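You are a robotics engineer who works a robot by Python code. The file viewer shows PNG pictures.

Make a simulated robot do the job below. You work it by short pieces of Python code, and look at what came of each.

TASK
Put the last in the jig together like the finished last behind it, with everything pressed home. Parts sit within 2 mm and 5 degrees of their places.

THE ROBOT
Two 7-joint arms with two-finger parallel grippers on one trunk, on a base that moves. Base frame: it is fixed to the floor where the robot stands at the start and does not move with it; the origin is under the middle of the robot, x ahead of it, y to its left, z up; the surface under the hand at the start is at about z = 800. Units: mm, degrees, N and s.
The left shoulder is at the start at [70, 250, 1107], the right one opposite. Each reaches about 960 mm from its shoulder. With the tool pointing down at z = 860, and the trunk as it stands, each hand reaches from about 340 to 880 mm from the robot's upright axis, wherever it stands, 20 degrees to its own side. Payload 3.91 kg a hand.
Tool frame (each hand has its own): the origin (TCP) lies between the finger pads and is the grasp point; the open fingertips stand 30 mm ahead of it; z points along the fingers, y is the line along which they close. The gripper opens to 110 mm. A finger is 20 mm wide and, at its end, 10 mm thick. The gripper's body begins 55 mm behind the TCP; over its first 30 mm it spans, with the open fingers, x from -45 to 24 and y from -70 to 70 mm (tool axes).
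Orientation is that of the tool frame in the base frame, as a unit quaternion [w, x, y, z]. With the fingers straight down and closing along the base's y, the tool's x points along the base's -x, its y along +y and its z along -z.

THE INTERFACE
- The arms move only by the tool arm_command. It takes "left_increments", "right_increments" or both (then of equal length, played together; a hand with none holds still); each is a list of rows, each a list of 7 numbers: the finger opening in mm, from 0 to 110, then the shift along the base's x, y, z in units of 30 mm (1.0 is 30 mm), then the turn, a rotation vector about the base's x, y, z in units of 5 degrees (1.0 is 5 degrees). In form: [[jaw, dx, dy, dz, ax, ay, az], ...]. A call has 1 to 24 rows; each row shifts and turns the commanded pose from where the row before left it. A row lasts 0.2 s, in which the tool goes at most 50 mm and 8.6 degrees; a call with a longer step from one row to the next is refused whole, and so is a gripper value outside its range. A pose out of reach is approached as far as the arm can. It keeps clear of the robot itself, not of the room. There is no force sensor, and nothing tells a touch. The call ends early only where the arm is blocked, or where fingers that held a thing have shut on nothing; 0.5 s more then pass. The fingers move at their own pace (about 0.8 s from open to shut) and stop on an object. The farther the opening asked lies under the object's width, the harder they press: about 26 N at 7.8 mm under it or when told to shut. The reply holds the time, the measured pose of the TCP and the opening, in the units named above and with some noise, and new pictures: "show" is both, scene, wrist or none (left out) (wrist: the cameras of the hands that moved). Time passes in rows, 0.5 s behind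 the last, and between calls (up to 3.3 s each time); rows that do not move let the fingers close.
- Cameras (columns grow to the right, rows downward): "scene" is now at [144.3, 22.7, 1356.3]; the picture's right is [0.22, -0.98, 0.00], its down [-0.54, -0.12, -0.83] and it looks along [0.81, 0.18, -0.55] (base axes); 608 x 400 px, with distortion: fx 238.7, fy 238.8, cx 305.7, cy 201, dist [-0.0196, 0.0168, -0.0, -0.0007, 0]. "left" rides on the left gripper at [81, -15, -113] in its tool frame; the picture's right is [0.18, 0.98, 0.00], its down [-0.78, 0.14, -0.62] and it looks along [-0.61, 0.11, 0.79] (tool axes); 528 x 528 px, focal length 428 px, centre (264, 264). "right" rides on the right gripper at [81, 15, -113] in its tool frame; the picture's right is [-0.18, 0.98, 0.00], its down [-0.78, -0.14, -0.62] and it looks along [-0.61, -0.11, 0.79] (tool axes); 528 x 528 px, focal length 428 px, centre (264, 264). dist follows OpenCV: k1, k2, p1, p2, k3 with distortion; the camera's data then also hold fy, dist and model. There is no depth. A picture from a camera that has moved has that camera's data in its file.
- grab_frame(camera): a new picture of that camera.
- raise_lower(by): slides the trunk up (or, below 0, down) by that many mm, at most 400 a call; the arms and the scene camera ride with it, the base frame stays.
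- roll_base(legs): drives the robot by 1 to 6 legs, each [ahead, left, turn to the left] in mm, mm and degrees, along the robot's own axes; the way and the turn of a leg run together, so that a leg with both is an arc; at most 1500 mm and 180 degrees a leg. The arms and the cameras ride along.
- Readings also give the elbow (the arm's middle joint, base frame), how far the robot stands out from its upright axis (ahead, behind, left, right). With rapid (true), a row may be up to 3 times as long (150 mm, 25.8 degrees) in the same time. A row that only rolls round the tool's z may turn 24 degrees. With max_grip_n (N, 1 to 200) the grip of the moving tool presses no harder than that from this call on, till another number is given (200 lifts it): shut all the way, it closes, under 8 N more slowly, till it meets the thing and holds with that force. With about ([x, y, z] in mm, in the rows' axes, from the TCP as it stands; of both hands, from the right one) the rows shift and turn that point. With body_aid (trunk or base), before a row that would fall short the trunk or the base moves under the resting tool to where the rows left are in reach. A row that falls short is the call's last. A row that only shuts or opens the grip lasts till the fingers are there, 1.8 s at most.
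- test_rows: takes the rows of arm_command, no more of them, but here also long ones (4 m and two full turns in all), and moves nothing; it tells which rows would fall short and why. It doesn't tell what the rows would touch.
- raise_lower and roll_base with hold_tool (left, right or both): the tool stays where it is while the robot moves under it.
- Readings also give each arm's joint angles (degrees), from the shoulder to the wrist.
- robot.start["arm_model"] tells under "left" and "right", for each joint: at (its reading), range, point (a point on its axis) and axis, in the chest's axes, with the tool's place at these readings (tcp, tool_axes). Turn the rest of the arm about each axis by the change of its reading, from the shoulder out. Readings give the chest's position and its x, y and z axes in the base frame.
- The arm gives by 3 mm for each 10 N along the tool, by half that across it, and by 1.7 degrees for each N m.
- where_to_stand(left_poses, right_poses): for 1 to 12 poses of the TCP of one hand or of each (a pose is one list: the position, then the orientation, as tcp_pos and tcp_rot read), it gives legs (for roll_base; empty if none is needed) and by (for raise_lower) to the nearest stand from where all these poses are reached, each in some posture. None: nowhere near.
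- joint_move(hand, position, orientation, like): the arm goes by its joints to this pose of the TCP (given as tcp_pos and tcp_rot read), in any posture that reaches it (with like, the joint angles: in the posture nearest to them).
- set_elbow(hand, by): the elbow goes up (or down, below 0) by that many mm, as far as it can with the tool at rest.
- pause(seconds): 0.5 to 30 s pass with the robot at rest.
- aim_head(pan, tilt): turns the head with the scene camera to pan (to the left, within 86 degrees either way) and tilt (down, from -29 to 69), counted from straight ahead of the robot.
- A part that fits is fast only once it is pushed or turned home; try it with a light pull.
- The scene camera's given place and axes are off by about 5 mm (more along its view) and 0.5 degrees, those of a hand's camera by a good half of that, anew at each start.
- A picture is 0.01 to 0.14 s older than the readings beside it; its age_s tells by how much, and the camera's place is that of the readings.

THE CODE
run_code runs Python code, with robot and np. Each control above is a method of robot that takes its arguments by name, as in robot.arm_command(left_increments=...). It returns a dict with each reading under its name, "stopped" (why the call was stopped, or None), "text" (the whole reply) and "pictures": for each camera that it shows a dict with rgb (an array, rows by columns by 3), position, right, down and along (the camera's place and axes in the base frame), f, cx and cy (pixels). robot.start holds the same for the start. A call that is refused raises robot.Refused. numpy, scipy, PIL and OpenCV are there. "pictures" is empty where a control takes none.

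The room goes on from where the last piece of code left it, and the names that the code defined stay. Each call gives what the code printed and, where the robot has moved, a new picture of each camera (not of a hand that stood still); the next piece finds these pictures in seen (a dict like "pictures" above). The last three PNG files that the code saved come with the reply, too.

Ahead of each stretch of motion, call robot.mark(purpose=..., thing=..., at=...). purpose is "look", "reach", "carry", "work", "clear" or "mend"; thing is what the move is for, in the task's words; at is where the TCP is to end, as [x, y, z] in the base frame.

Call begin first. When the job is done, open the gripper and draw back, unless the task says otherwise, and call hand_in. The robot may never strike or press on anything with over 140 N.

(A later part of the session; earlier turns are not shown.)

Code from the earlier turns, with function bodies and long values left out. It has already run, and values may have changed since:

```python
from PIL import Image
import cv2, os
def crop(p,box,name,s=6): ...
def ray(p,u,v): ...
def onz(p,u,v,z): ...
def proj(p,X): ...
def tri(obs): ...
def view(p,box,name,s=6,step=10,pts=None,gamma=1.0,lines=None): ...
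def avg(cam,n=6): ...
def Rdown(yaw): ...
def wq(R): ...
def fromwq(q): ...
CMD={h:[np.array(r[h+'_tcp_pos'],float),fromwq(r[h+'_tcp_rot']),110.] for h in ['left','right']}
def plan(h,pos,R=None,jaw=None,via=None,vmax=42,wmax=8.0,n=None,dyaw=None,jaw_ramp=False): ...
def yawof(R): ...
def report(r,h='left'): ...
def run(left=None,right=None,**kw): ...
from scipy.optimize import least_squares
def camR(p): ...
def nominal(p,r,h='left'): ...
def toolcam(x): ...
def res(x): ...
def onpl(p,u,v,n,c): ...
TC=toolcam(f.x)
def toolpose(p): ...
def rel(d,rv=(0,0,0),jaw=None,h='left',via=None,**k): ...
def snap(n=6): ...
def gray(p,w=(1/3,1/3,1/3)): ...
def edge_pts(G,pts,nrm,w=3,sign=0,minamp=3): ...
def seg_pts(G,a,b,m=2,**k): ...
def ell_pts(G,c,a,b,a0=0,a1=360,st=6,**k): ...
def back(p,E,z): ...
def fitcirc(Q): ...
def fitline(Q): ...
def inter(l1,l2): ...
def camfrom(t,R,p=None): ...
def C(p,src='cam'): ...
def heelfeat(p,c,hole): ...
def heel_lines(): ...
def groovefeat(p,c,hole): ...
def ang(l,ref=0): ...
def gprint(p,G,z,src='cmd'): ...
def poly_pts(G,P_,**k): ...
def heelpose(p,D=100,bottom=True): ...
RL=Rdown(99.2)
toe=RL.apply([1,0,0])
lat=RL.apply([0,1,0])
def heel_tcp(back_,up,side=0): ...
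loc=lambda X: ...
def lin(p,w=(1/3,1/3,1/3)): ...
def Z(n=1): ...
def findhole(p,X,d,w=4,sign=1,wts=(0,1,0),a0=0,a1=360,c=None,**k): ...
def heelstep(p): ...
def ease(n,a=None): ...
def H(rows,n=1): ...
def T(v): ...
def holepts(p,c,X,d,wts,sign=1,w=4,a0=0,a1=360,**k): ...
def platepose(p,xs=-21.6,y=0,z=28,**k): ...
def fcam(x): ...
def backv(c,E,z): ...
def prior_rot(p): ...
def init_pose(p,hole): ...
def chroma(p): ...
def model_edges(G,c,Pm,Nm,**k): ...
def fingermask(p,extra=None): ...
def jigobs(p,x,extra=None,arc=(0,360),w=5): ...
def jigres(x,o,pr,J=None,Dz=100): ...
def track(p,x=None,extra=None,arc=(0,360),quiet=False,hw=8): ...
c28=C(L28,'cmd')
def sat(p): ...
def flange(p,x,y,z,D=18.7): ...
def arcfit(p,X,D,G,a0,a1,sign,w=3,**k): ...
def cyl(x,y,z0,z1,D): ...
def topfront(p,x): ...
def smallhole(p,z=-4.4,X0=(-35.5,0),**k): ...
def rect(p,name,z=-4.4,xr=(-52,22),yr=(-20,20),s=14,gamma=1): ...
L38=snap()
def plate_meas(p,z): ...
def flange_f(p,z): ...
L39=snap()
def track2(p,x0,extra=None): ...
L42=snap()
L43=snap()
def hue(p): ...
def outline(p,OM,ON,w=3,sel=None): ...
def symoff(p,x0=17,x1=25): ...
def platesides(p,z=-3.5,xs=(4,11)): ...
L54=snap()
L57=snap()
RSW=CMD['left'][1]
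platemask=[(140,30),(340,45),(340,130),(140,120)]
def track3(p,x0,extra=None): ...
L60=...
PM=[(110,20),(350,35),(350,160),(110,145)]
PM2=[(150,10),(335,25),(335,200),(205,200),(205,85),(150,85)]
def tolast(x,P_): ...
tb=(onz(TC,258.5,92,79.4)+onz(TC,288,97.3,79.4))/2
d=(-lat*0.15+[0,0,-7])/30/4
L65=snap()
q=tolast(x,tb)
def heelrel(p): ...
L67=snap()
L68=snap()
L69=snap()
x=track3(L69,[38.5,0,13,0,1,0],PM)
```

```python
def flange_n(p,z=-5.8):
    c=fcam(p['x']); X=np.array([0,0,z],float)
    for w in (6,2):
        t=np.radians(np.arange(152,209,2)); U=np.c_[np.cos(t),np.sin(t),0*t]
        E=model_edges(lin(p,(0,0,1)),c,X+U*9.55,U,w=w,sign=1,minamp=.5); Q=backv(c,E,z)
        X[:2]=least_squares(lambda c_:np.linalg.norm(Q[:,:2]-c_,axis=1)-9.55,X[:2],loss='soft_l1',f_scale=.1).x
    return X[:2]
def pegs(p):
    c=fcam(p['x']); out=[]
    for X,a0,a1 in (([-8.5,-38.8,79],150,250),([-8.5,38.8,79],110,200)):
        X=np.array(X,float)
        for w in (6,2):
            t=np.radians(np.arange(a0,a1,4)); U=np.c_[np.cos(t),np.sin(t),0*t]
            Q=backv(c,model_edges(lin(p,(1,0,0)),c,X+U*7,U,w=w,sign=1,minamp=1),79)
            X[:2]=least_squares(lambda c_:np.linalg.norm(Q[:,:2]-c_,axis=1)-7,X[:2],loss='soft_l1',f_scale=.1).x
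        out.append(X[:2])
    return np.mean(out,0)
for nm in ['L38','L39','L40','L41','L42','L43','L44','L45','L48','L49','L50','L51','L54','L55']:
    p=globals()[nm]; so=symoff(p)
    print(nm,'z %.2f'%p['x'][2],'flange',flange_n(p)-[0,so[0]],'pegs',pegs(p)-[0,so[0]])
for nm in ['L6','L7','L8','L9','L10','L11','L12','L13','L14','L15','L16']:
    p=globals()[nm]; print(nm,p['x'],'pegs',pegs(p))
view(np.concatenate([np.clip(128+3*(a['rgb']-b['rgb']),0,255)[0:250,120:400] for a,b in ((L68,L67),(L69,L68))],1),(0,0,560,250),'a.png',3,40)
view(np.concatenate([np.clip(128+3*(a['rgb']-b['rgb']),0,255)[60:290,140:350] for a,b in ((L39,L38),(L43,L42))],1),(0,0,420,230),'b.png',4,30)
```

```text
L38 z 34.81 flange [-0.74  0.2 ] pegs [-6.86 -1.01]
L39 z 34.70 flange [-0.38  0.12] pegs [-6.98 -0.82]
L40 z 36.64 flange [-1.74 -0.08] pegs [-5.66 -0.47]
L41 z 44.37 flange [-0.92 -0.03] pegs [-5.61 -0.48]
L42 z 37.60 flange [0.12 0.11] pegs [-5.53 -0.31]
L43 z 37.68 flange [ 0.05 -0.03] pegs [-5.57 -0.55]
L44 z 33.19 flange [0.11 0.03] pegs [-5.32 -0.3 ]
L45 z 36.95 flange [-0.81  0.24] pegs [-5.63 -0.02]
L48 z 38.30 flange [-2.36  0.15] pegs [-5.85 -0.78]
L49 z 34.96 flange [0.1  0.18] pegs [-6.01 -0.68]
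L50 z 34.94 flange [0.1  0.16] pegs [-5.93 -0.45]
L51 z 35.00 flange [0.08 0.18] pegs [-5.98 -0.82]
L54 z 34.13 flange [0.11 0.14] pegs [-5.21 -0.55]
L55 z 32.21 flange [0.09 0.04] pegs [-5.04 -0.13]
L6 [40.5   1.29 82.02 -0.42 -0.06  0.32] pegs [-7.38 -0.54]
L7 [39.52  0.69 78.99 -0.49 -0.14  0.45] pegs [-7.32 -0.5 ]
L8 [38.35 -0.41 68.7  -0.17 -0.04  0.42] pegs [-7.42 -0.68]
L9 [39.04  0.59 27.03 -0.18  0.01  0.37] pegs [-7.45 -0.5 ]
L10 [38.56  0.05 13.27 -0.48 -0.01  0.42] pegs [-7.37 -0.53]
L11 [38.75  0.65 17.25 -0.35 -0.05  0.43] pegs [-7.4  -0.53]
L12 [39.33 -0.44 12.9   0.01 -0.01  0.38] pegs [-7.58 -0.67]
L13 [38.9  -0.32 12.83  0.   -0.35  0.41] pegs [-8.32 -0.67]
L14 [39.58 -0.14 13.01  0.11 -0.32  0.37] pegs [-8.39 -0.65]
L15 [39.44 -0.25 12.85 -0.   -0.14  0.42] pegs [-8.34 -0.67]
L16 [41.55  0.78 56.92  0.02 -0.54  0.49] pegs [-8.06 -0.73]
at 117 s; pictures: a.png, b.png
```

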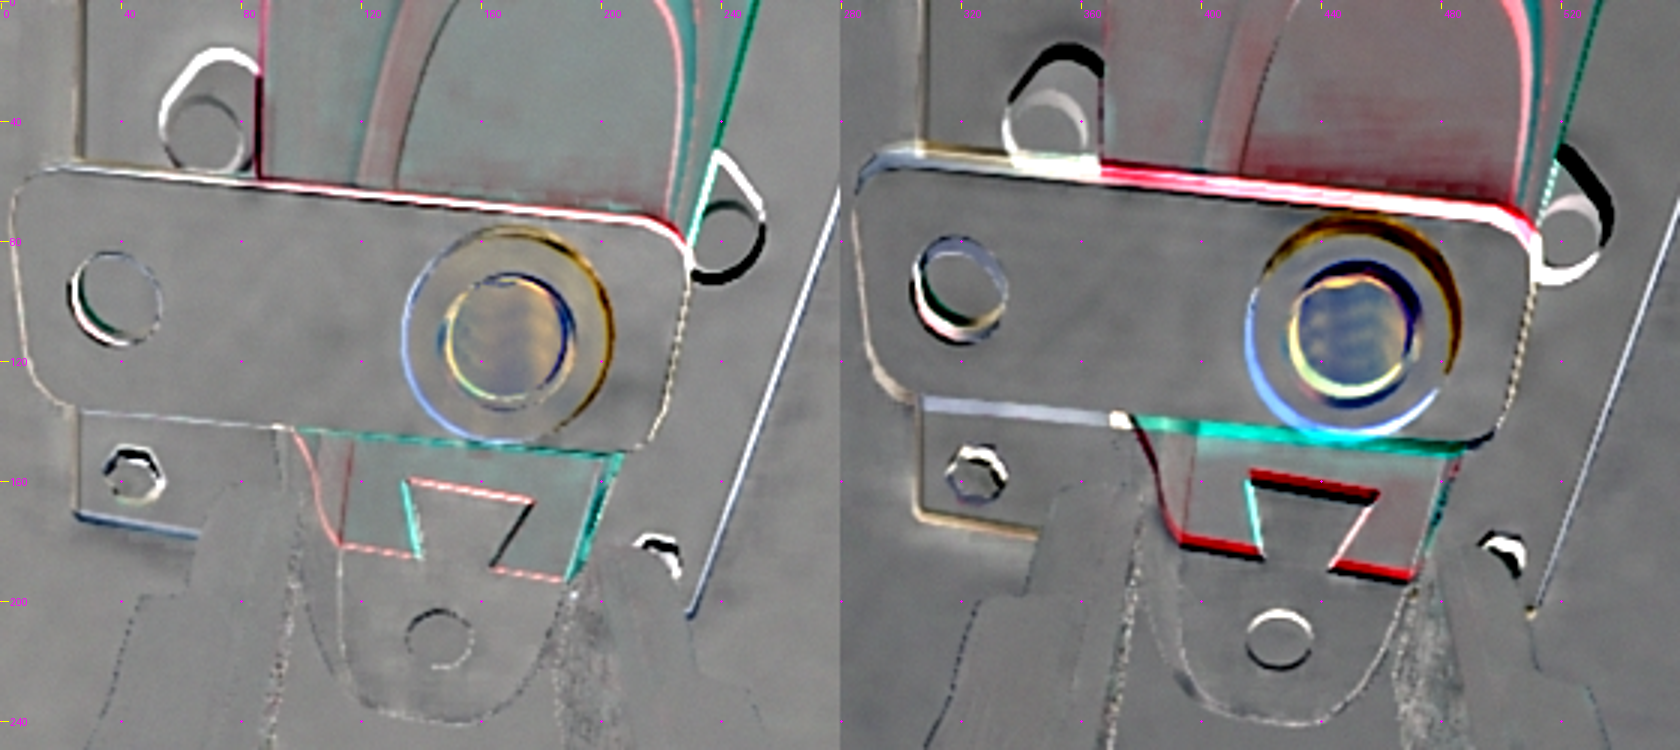

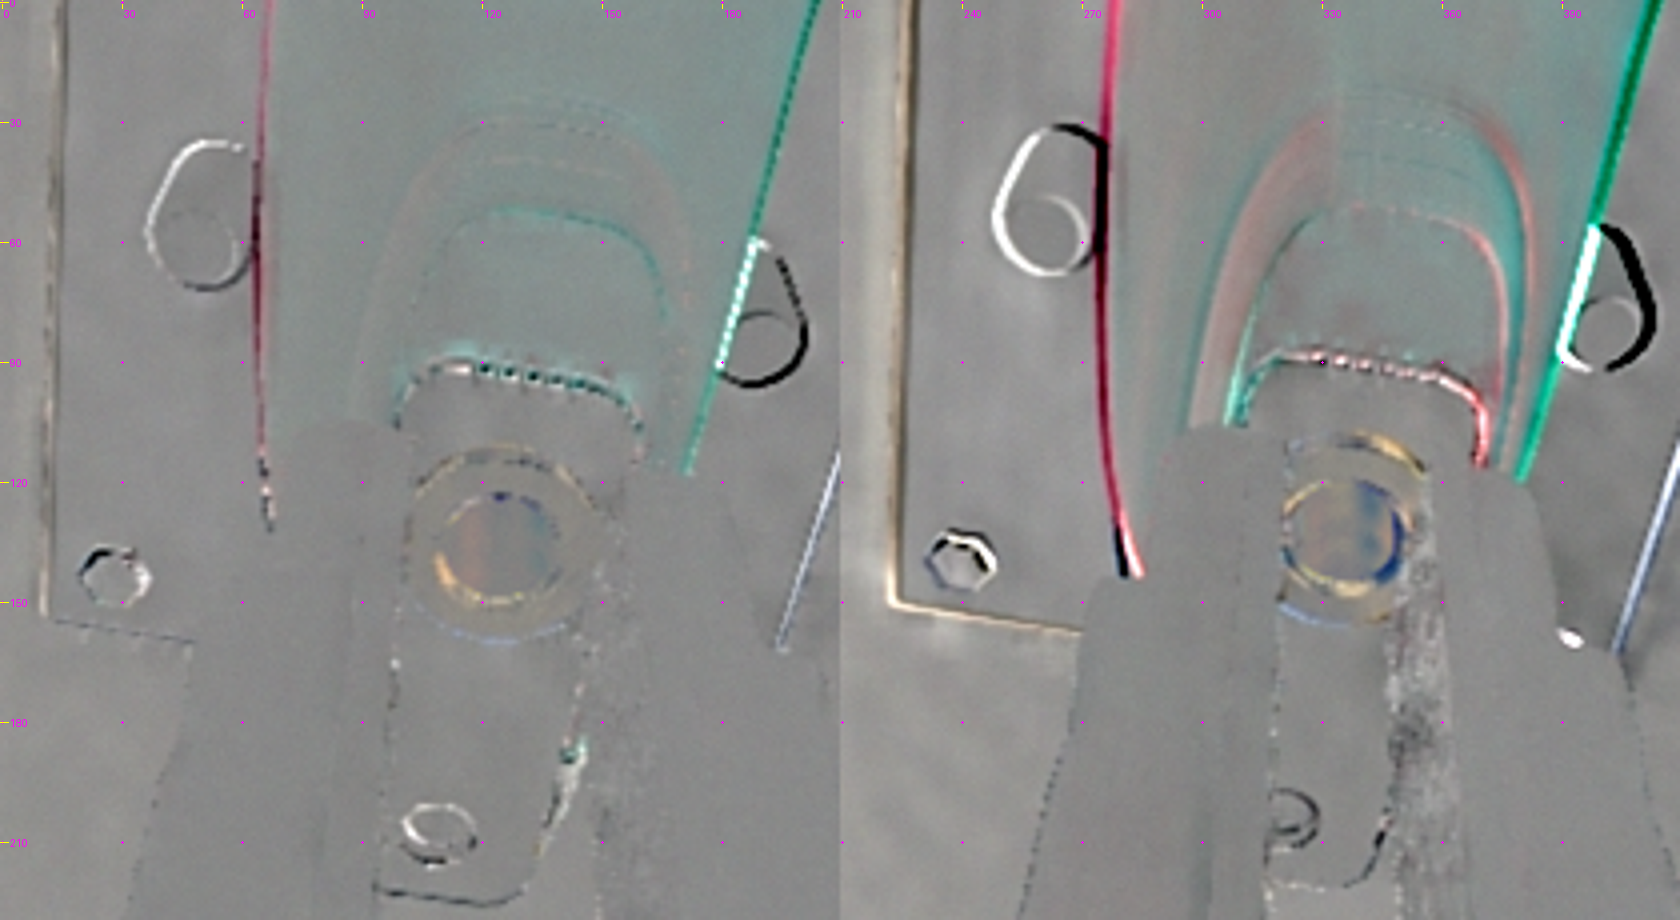

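```python
d=(toe*1.7+lat*0.3+[0,0,-0.7])/30/4
r=run([[20,*d,0,0,0]]*4)
L70=snap(); heelrel(L70)
robot.mark(purpose="clear",thing="heel of the last",at=[453,509,950])
r=run([[46,0,0,0,0,0,0]]+rel([0,0,29],jaw=46,vmax=14))
L71=snap()
x=track3(L71,[39,0,42,0,1,0],platemask); print(holepts(L71,fcam(x),[-36.5,0,0],7.4,(1/3,1/3,1/3),w=6)[0])
view(L71,(130,20,380,250),'a.png',4,20,gamma=.8)
```

```text
t 118.5 left pos [451.2, 507.9, 922.2] cmd [453.24 508.99 921.95] err [-2.04 -1.09  0.25] yaw 99.33 roterr [-0.15  0.03  0.13] gap 33.6 stopped None
  joints [75.9, 87.3, -74.2, 113.8, 88.9, -92.4, 125.6] chest [5.0, 0.8, 1106.9] elbow [107.1, 647.8, 1104.5]
cam-derived tool [452.61 503.88 922.24] yaw 99.34 z axis(deg) [-0.16  1.36] minus reading [ 1.41 -4.02  0.04] minus cmd [-0.63 -5.12  0.29]
heel hole [2.16 0.09 7.39 0.03] flange [38.97  0.03 19.51  0.18] diff [36.8  -0.06]
t 119.9 left pos [451.6, 506.6, 950.8] cmd [453.24 508.99 950.95] err [-1.64 -2.39 -0.15] yaw 99.24 roterr [-0.31  0.02  0.05] gap 45.7 stopped None
  joints [77.8, 87.1, -71.7, 113.5, 90.8, -96.4, 125.5] chest [4.9, 0.7, 1106.9] elbow [111.4, 650.3, 1102.9]
cam-derived tool [452.97 503.79 951.1 ] yaw 99.30 z axis(deg) [-0.16  1.1 ] minus reading [ 1.37 -2.81  0.3 ] minus cmd [-0.27 -5.2   0.14]
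last in tool [39.78 -0.16 40.37 -0.01  0.89  0.07] 21
[-36.85   0.1    7.37   0.03]
at 120 s; pictures: scene, left, a.png
```

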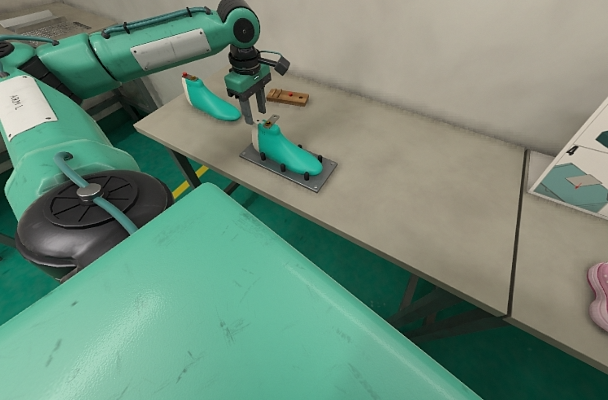

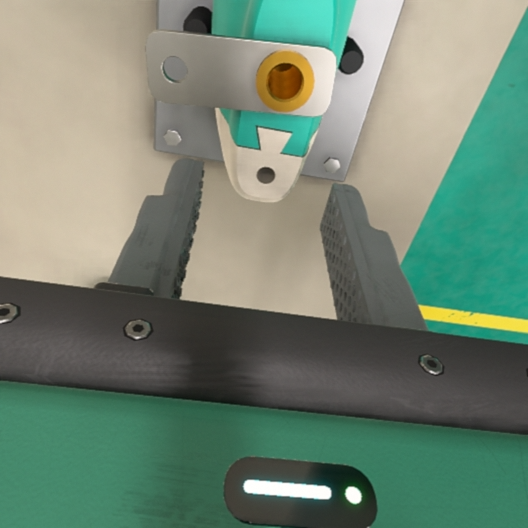

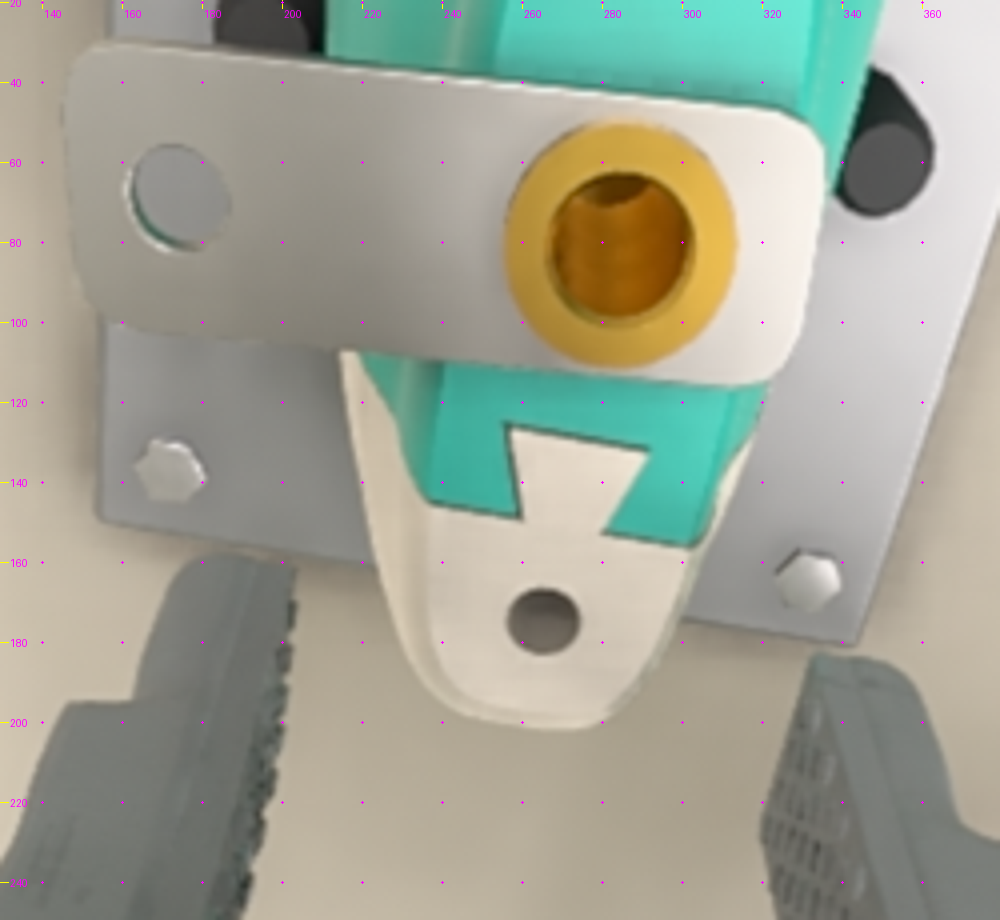

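```python
robot.mark(purpose="mend",thing="plate of the last, back over the heel",at=[459.4,471.3,941])
r=run(H(plan('left',[459.4,471.3,949],R=RSW,via=[[454,505,960],[459.4,471.3,962]],jaw=30)))
L72=snap()
def flange_t(p,z,X0=(0,0),w0=8,a=(100,261)):
    X=np.array([*X0,z],float)
    for w in (w0,3):
        t=np.radians(np.arange(*a,4)); U=np.c_[np.cos(t),np.sin(t),0*t]
        fl=fitcirc(backv(TC,model_edges(lin(p,(0,0,1)),TC,X+U*9.6,U,w=w,sign=1,minamp=1),z)); X[:2]=fl[:2]
    return fl
print('ref',flange_t(L57,26.5),holepts(L57,TC,[-36,0,29.3],7.9,(1/3,1/3,1/3),sign=-1,a0=-90,a1=90)[0])
for z in (33,35): print(flange_t(L72,z))
view(L72,(130,60,430,300),'a.png',4,50,gamma=.8)
```

```text
t 123.0 left pos [457.3, 469.6, 947.9] cmd [459.4 471.3 949. ] err [-2.1 -1.7 -1.1] yaw 14.95 roterr [-0.14  0.21  0.25] gap 30.0 stopped None
  joints [74.7, 83.9, -69.0, 115.9, 91.3, -96.0, 46.8] chest [3.4, 1.8, 1110.3] elbow [129.9, 646.7, 1100.5]
cam-derived tool [453.97 469.95 948.03] yaw 14.94 z axis(deg) [-0.4  -0.26] minus reading [-3.33  0.35  0.13] minus cmd [-5.43 -1.35 -0.97]
ref [ 0.02 -0.1  19.38  0.11] [-36.01   0.2    7.47   0.12]
[-1.89 -0.75 19.09  0.04]
[-2.98 -0.56 19.36  0.04]
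at 123 s; pictures: scene, left, a.png
```

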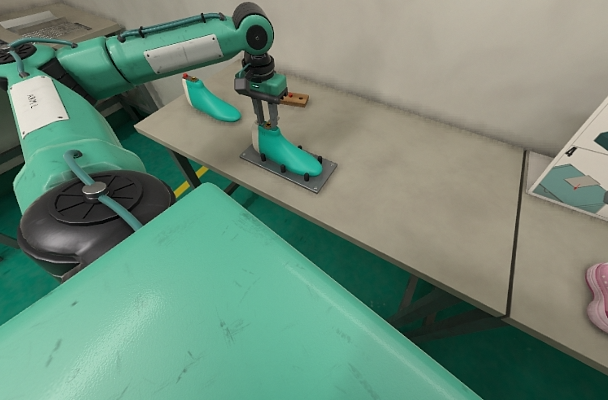

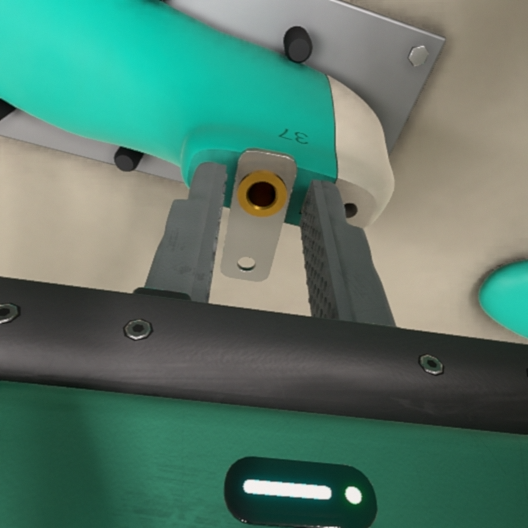

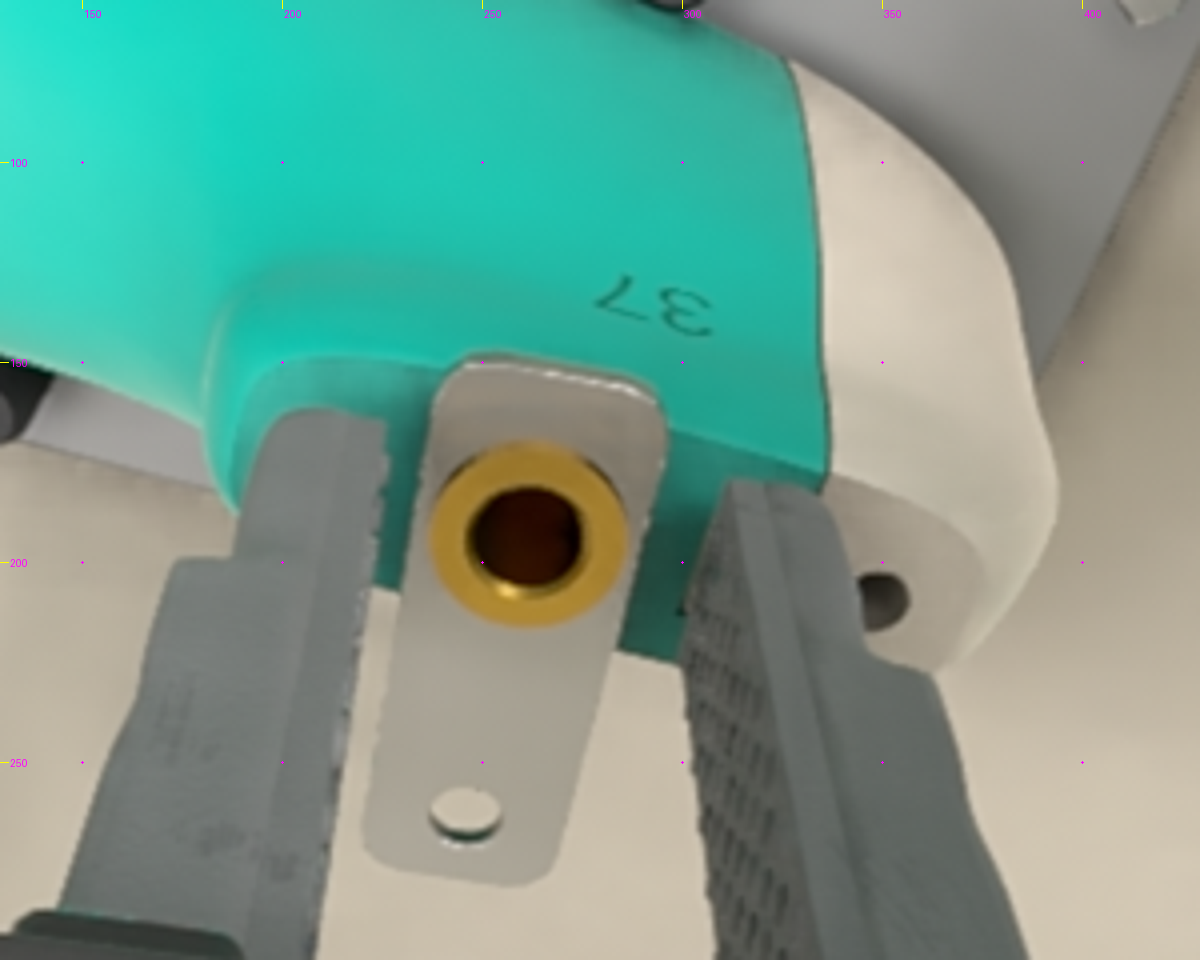

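```python
r=run(H(rel(T([-1.8,-0.5,7.0]),jaw=27,n=4)))
L73=snap()
for z in (26.5,27.5): print(flange_t(L73,z))
# scale check against the picture taken when the plate was swung away
def feat2(p,q,box):
    a=np.float32(gray(p));b=np.float32(gray(q)); x0,y0,x1,y1=box; t=a[y0:y1,x0:x1]
    m=cv2.matchTemplate(b[y0-12:y1+12,x0-12:x1+12],t,cv2.TM_CCOEFF_NORMED); j,i=np.unravel_index(m.argmax(),m.shape)
    sub=lambda l,c,r_:0.5*(l-r_)/(l-2*c+r_)
    return np.array([(x0+x1)/2,(y0+y1)/2]),np.array([i-12+sub(*m[j,i-1:i+2]),j-12+sub(*m[j-1:j+2,i])])
for q in (L72,L73):
    (c1_,d1),(c2_,d2)=feat2(L57,q,(106,153,136,178)),feat2(L57,q,(408,25,456,68))
    l0=np.linalg.norm(onz(TC,*c1_,112)[:2]-onz(TC,*c2_,131)[:2])
    print([ (dz,round(np.linalg.norm(onz(TC,*(c1_+d1),112+dz)[:2]-onz(TC,*(c2_+d2),131+dz)[:2])-l0,2)) for dz in (0,1,7,8)])
view(L73,(130,60,430,300),'a.png',4,50,gamma=.8)
```

```text
t 124.1 left pos [459.5, 470.0, 941.2] cmd [461.27 471.27 942.  ] err [-1.77 -1.27 -0.8 ] yaw 15.06 roterr [ 0.13 -0.1   0.36] gap 26.7 stopped None
  joints [74.1, 83.7, -69.4, 115.8, 90.3, -95.0, 46.8] chest [3.3, 1.8, 1110.3] elbow [132.7, 645.0, 1101.4]
cam-derived tool [457.04 469.88 939.83] yaw 15.04 z axis(deg) [0.02 0.05] minus reading [-2.46 -0.12 -1.37] minus cmd [-4.23 -1.39 -2.17]
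[ 0.29 -0.34 19.09  0.06]
[-0.27 -0.24 19.23  0.06]
[(0, np.float64(-5.51)), (1, np.float64(-4.76)), (7, np.float64(-0.31)), (8, np.float64(0.43))]
[(0, np.float64(-0.38)), (1, np.float64(0.39)), (7, np.float64(4.97)), (8, np.float64(5.73))]
at 124 s; pictures: scene, left, a.png
```

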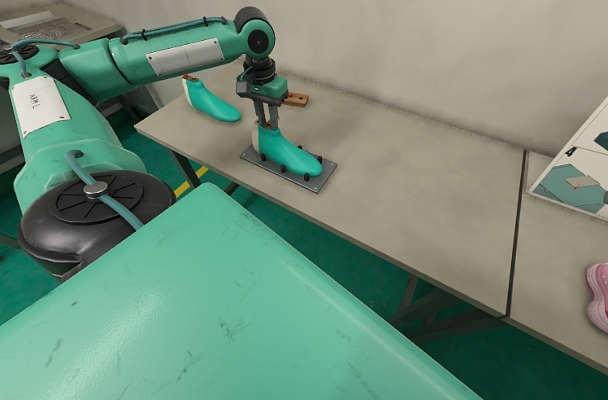

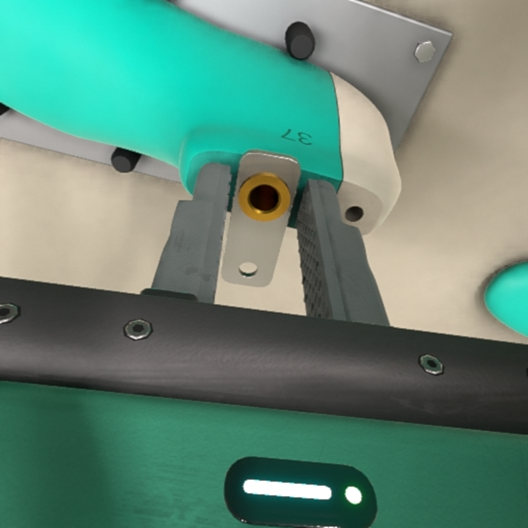

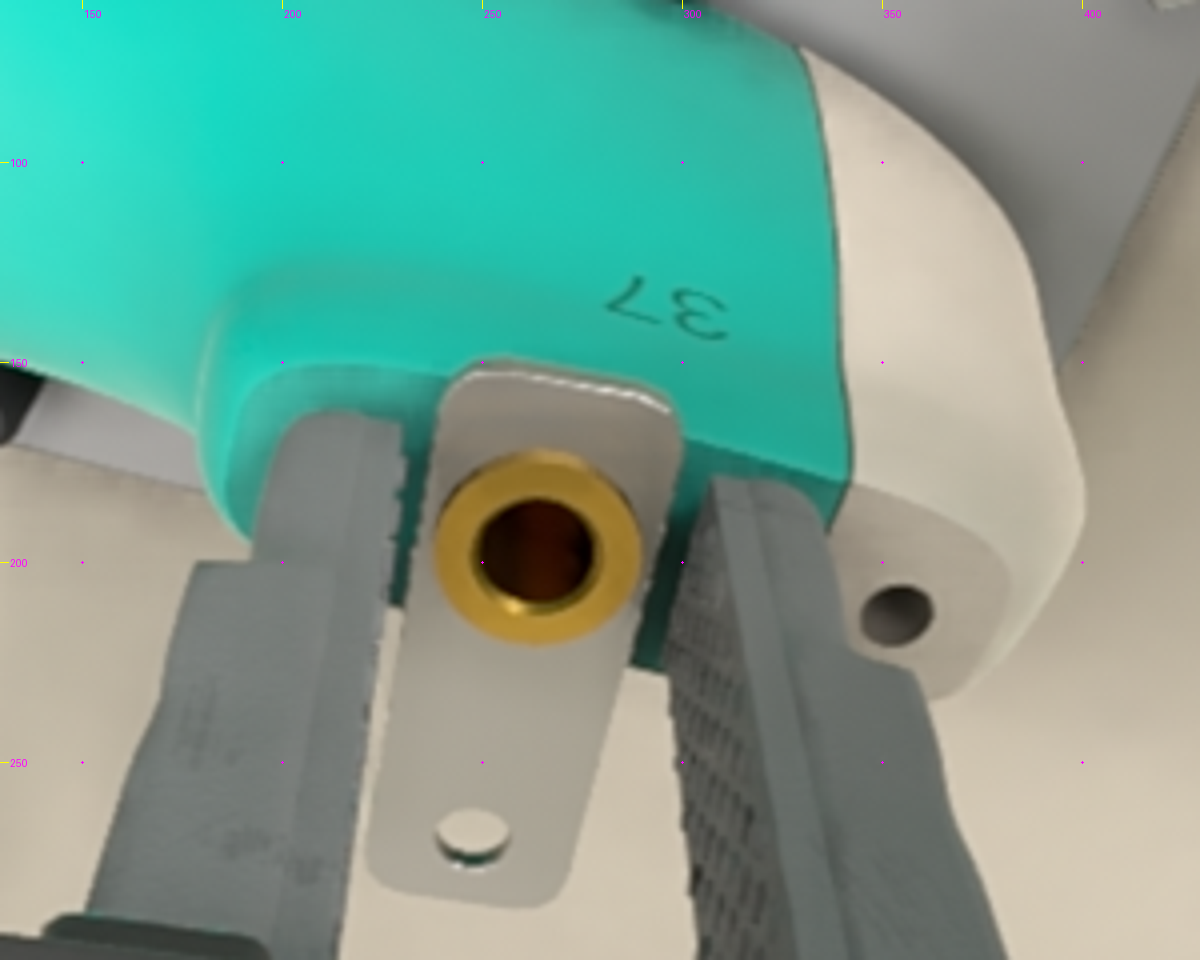

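```python
r=run([[13,0,0,0,0,0,0],[13,0,0,0,0,0,0]]+rel([0,0,0],[0,0,42],jaw=13,wmax=7),max_grip_n=9)
L74=snap(); print(flange_t(L74,27))
view(L74,(130,60,430,300),'a.png',4,50,gamma=.8)
```

```text
t 126.9 left pos [459.3, 469.5, 941.1] cmd [461.27 471.27 942.  ] err [-1.97 -1.77 -0.9 ] yaw 57.13 roterr [0.1  0.05 0.43] gap 21.5 stopped None
  joints [72.6, 83.6, -67.7, 115.8, 90.3, -95.2, 88.9] chest [3.3, 1.8, 1110.3] elbow [133.2, 644.0, 1101.4]
cam-derived tool [458.48 467.12 941.13] yaw 57.22 z axis(deg) [0.02 0.03] minus reading [-0.82 -2.38  0.03] minus cmd [-2.79 -4.15 -0.87]
[-0.02  0.63 19.37  0.06]
at 127 s; pictures: scene, left, a.png
```

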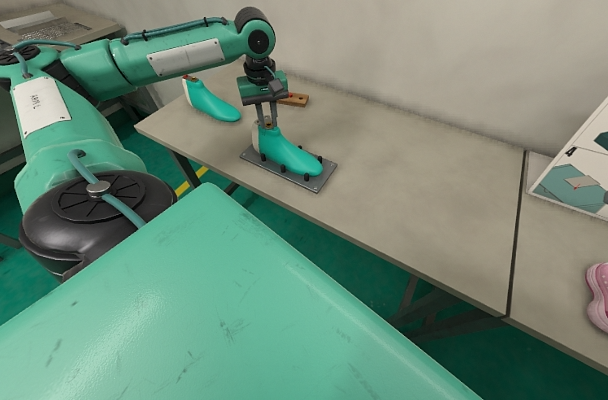

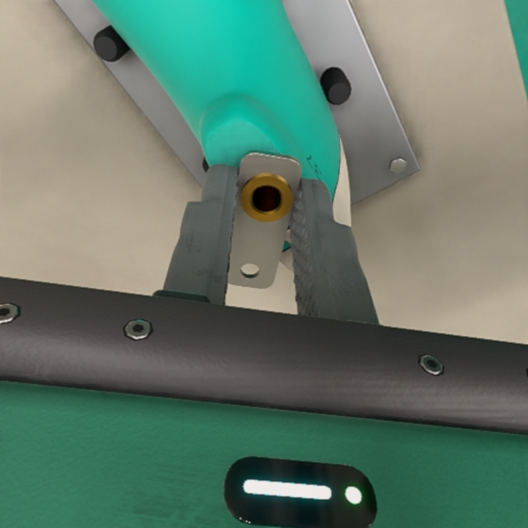

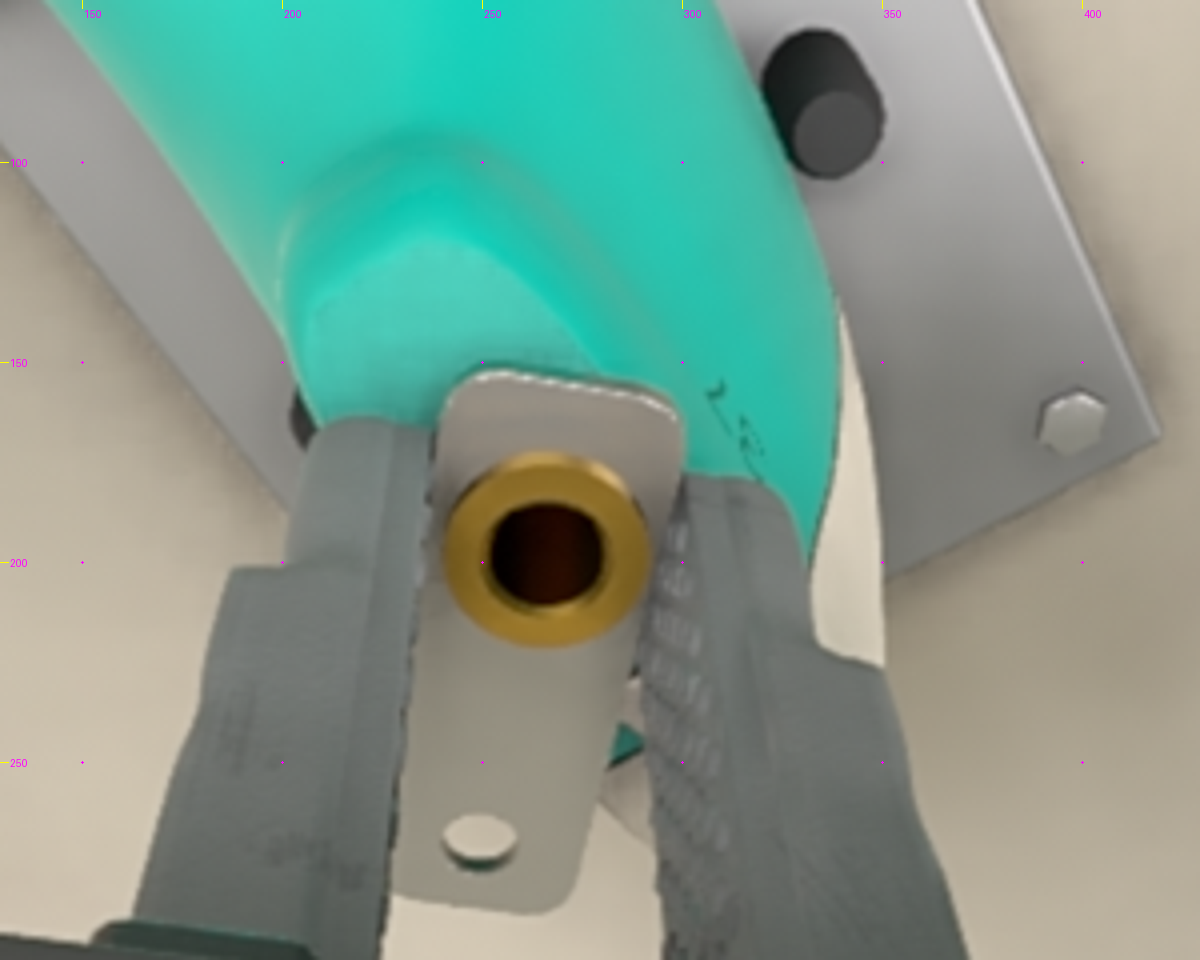

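```python
r=run(H(rel(T([-0.2,0.8,0]),[0,0,42.2],wmax=7)))
L75=snap(); x=track2(L75,[0.2,0,33,0,-.4,0]); so=symoff(L75); print(so[0],plate_meas(L75,-3),flange_n(L75)-[0,so[0]],platesides(L75,-3,(11,12.5)))
view(L75,(200,95,330,295),'a.png',5,10,gamma=.8)
```

```text
t 128.8 left pos [459.1, 470.1, 942.2] cmd [460.71 471.88 942.  ] err [-1.61 -1.78  0.2 ] yaw 99.01 roterr [ 0.09 -0.07  0.11] gap 21.5 stopped None
  joints [71.1, 83.7, -66.2, 115.9, 90.1, -95.3, 130.8] chest [3.2, 1.8, 1110.3] elbow [131.6, 646.5, 1101.3]
cam-derived tool [460.95 466.63 941.75] yaw 99.14 z axis(deg) [0.13 0.1 ] minus reading [ 1.85 -3.47 -0.45] minus cmd [ 0.24 -5.25 -0.25]
last in tool [ 0.37  0.75 32.14 -0.15 -0.23 -0.58] 17
-0.352632896729682 (np.float64(16.2), array([-36.41,  -0.85,   7.78,   0.17])) [-0.01 -0.08] [-0.62 22.41]
at 129 s; pictures: scene, left, a.png
```

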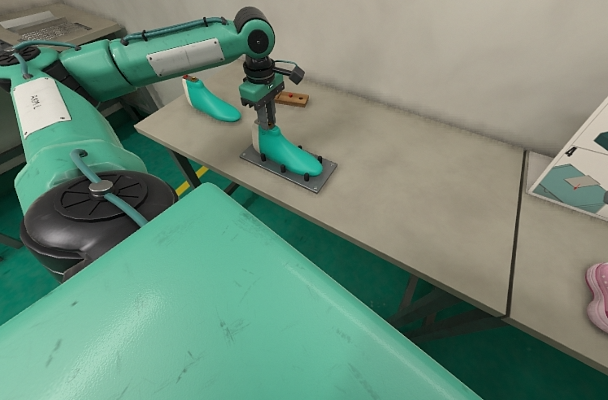

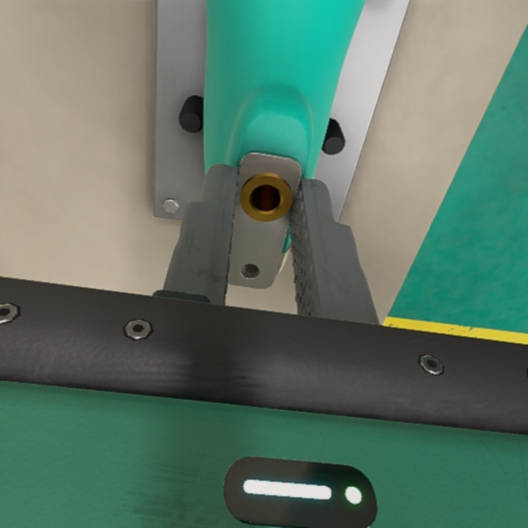

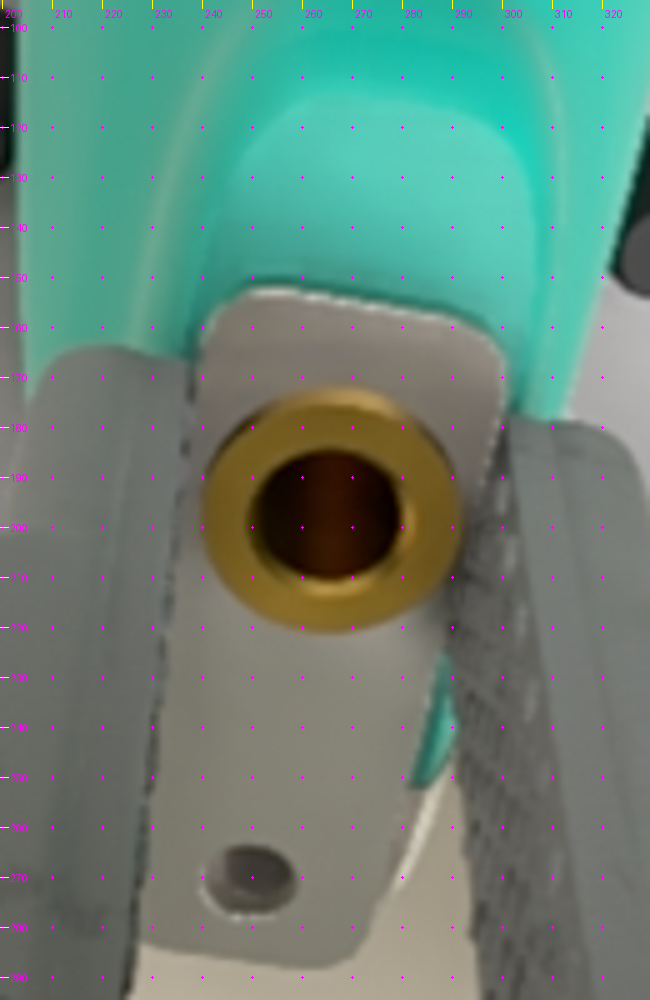

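```python
r=run(H(rel(T([-0.1,0.3,0]),[0,0,1.1],n=3)))
L76=snap(10); x=track2(L76,[0.2,0,33,0,-.4,0.5]); so=symoff(L76); print(so[0],plate_meas(L76,-3),flange_n(L76)-[0,so[0]],platesides(L76,-3,(11,12.5)))
Image.fromarray(np.concatenate([rect(p,None,-3,xr=(-49,-20),yr=(-13,15),s=22,gamma=.9) for p in (L54,L75,L76)],1)).save('a.png')
```

```text
t 129.7 left pos [459.2, 470.2, 942.2] cmd [460.4  471.93 942.  ] err [-1.2  -1.73  0.2 ] yaw 100.07 roterr [-0.1   0.24  0.07] gap 21.5 stopped None
  joints [71.1, 83.7, -66.1, 115.7, 90.3, -95.4, 131.8] chest [3.2, 1.7, 1110.3] elbow [131.5, 645.5, 1101.5]
cam-derived tool [460.98 466.74 941.33] yaw 100.13 z axis(deg) [-0.12 -0.01] minus reading [ 1.78 -3.46 -0.87] minus cmd [ 0.58 -5.19 -0.67]
last in tool [ 0.38  1.35 31.96  0.15 -0.29  1.05] 17
-1.0932633411892267 (np.float64(16.26), array([-36.25,  -0.57,   7.88,   0.1 ])) [0.08 0.05] [nan nan]
at 130 s; pictures: scene, a.png
```

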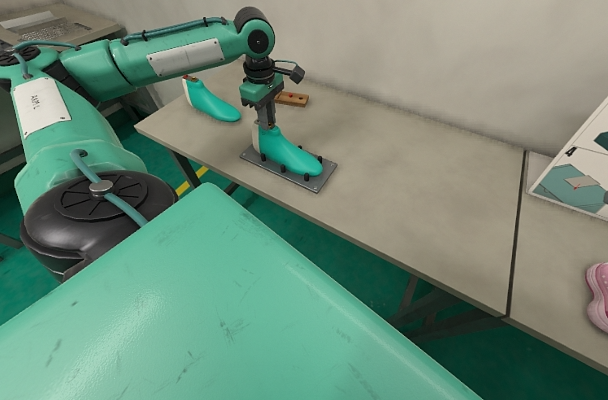

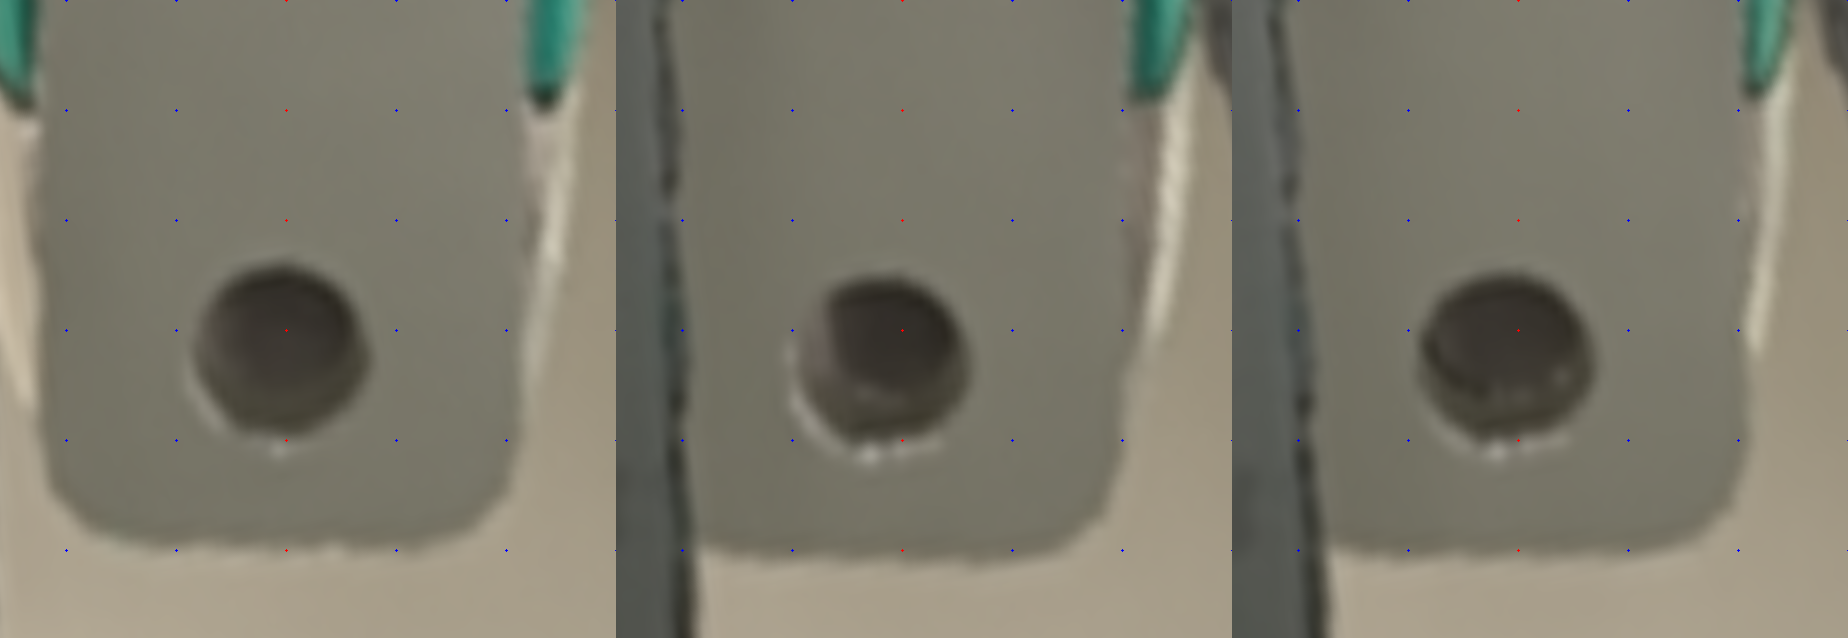

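```python
robot.mark(purpose="clear",thing="plate of the last",at=[460.4,472,962])
r=run([[28,0,0,0,0,0,0]]+rel([0,0,20],jaw=28,vmax=12))
L77=snap(10); x=track2(L77,[0,0.5,52,0,-.4,0.9]); so=symoff(L77); print(so[0],plate_meas(L77,-3),flange_n(L77)-[0,so[0]])
rect(L77,'a.png',-3,s=15)
robot.mark(purpose="reach",thing="red pin of the last",at=[712,626.3,848])
rows=H(plan('left',[712,626.3,868],R=RL,via=[[560,530,985],[712,626.3,965]],vmax=38))
t=robot.test_rows(left_increments=rows)['text'];print(t)
if t.startswith('every'):
    r=run(rows)
    L78=snap()
    view(L78,(200,80,340,260),'b.png',6,10)
```

```text
t 130.9 left pos [456.7, 469.3, 961.7] cmd [460.4  471.93 962.  ] err [-3.7  -2.63 -0.3 ] yaw 100.07 roterr [-0.09  0.07  0.07] gap 28.6 stopped None
  joints [72.6, 83.4, -64.5, 115.7, 91.8, -98.3, 132.1] chest [3.3, 1.8, 1110.3] elbow [130.6, 644.2, 1101.6]
cam-derived tool [459.84 466.47 962.14] yaw 100.10 z axis(deg) [-0.06 -0.05] minus reading [ 3.14 -2.83  0.44] minus cmd [-0.56 -5.47  0.14]
last in tool [-0.74  0.51 51.11  0.04 -0.31  0.97] 17
-0.9719035073613317 (np.float64(16.32), array([-36.11,  -0.58,   7.91,   0.08])) [ 0.12 -0.02]
every row is in reach
t 134.3 left pos [709.7, 625.4, 866.9] cmd [712.  626.3 868. ] err [-2.3 -0.9 -1.1] yaw 99.24 roterr [-0.09  0.07  0.04] gap 28.6 stopped None
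  joints [77.1, 47.8, -66.4, 38.6, 73.7, -91.7, 88.0] chest [5.0, 1.3, 1109.3] elbow [344.3, 533.7, 1054.7]
cam-derived tool [712.32 620.84 867.34] yaw 99.20 z axis(deg) [ 0.   -0.19] minus reading [ 2.62 -4.56  0.44] minus cmd [ 0.32 -5.46 -0.66]
at 134 s; pictures: scene, left, a.png, b.png
```

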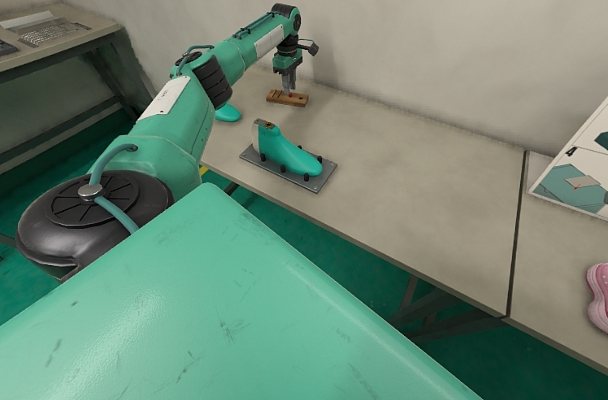

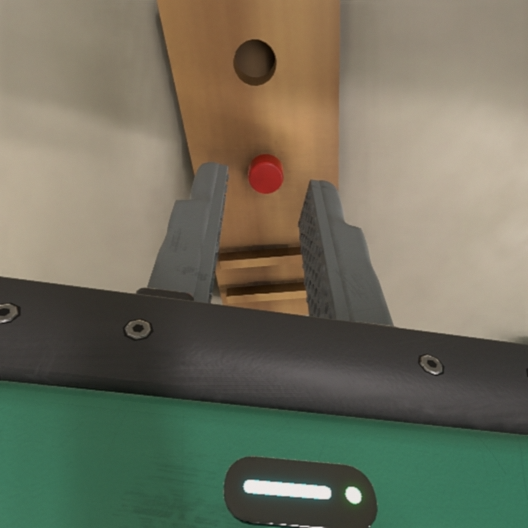

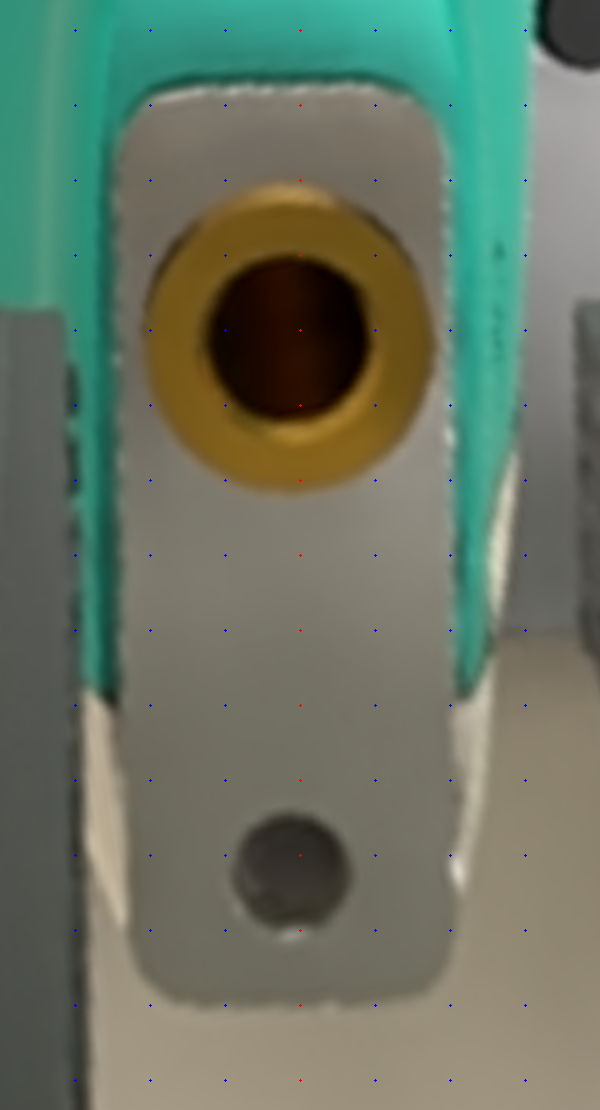

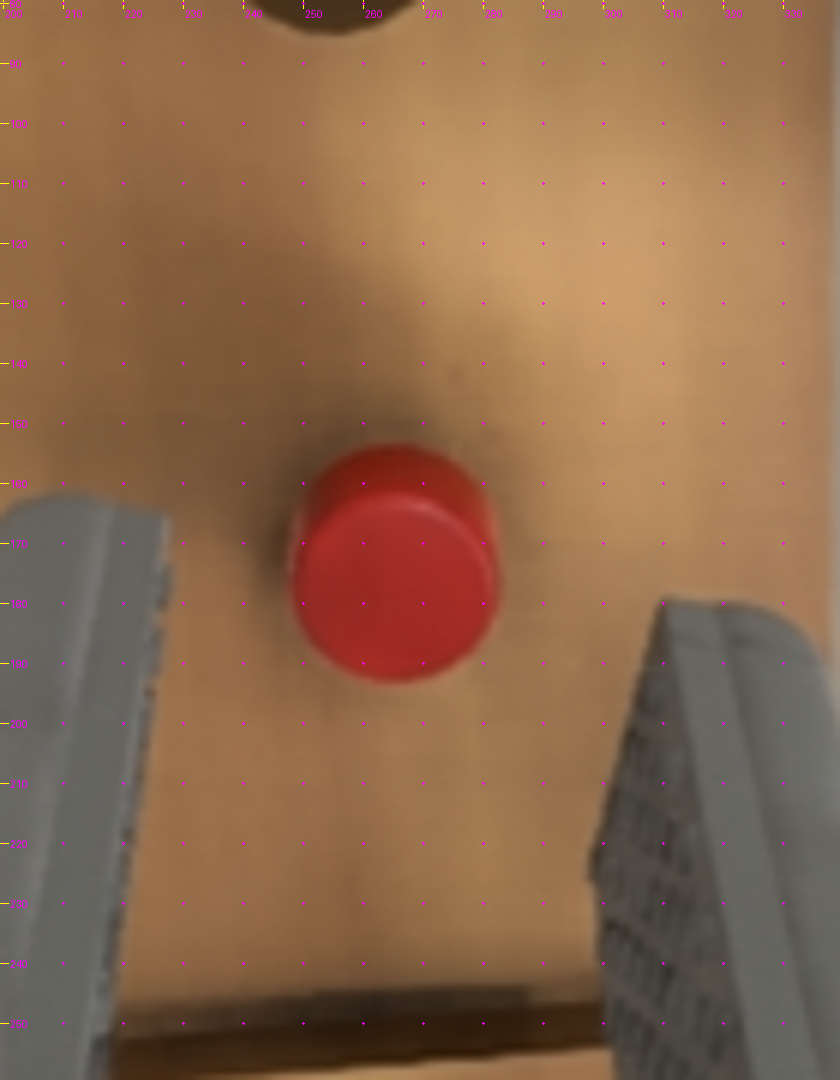

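```python
def red(p):
    a=np.asarray(p['rgb'],float)+3; return 300*a[...,1]/a[...,0]
def pinhead(p,z,X0=(0,0),w0=7):
    X=np.array([*X0,z],float)
    for w in (w0,2.5):
        t=np.radians(np.arange(105,250,4)); U=np.c_[np.cos(t),np.sin(t),0*t]
        Q=backv(TC,model_edges(red(p),TC,X+U*6.85,U,w=w,sign=1,minamp=2),z); fl=fitcirc(Q)
        X[:2]=least_squares(lambda c_:np.linalg.norm(Q[:,:2]-c_,axis=1)-6.85,X[:2],loss='soft_l1',f_scale=.1).x
    print('pin head',X,fl); return X
def rackw(p,zr,s0,s1):
    c=C(p,'cmd'); G=chroma(p); A=onz(c28,332,91,816);B=onz(c28,191.5,105,816); d=(B-A)/np.linalg.norm(B-A); nn=np.array([-d[1],d[0],0])
    e1=seg_pts(G,*proj(c,[A+s0*nn,A+s1*nn]),w=6);e2=seg_pts(G,*proj(c,[B+s0*nn,B+s1*nn]),w=6)
    return np.median(back(c,e2,zr)@d)-np.median(back(c,e1,zr)@d)
w=rackw(L78,816,20,55); dz=(60.46/w-1)*164; print(w,dz)
zp=868+dz-824.2; X=pinhead(L78,zp); print('head height',onpl(TC,265,153.3,[1,0,0],X[0]+6.85)[2]-zp)
r=run(H(rel(T([X[0]*.7,X[1]*.7,zp-26.7]),jaw=24,n=4)))
L79=snap(); w=rackw(L79,816,25,55); dz=(60.46/w-1)*147; zp=CMD['left'][0][2]+dz-824.2; X=pinhead(L79,zp)
view(L79,(215,140,325,260),'a.png',7,10)
```

```text
60.54760641146913 -0.23729181601827642
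pin head [ 0.41  0.35 43.56] [ 0.36  0.36 13.61  0.03]
head height 7.751285448481511
t 135.4 left pos [710.6, 622.7, 850.7] cmd [711.8  625.97 851.14] err [-1.2  -3.27 -0.44] yaw 99.24 roterr [-0.1   0.24  0.04] gap 25.3 stopped None
  joints [75.6, 47.4, -66.0, 38.2, 73.7, -90.4, 87.9] chest [5.1, 1.3, 1109.3] elbow [347.5, 532.8, 1048.3]
cam-derived tool [711.85 622.21 852.75] yaw 99.22 z axis(deg) [-0.12  0.01] minus reading [ 1.25 -0.49  2.05] minus cmd [ 0.05 -3.76  1.61]
pin head [-1.26  0.03 28.59] [-1.24  0.03 13.73  0.05]
at 135 s; pictures: scene, left, a.png
```

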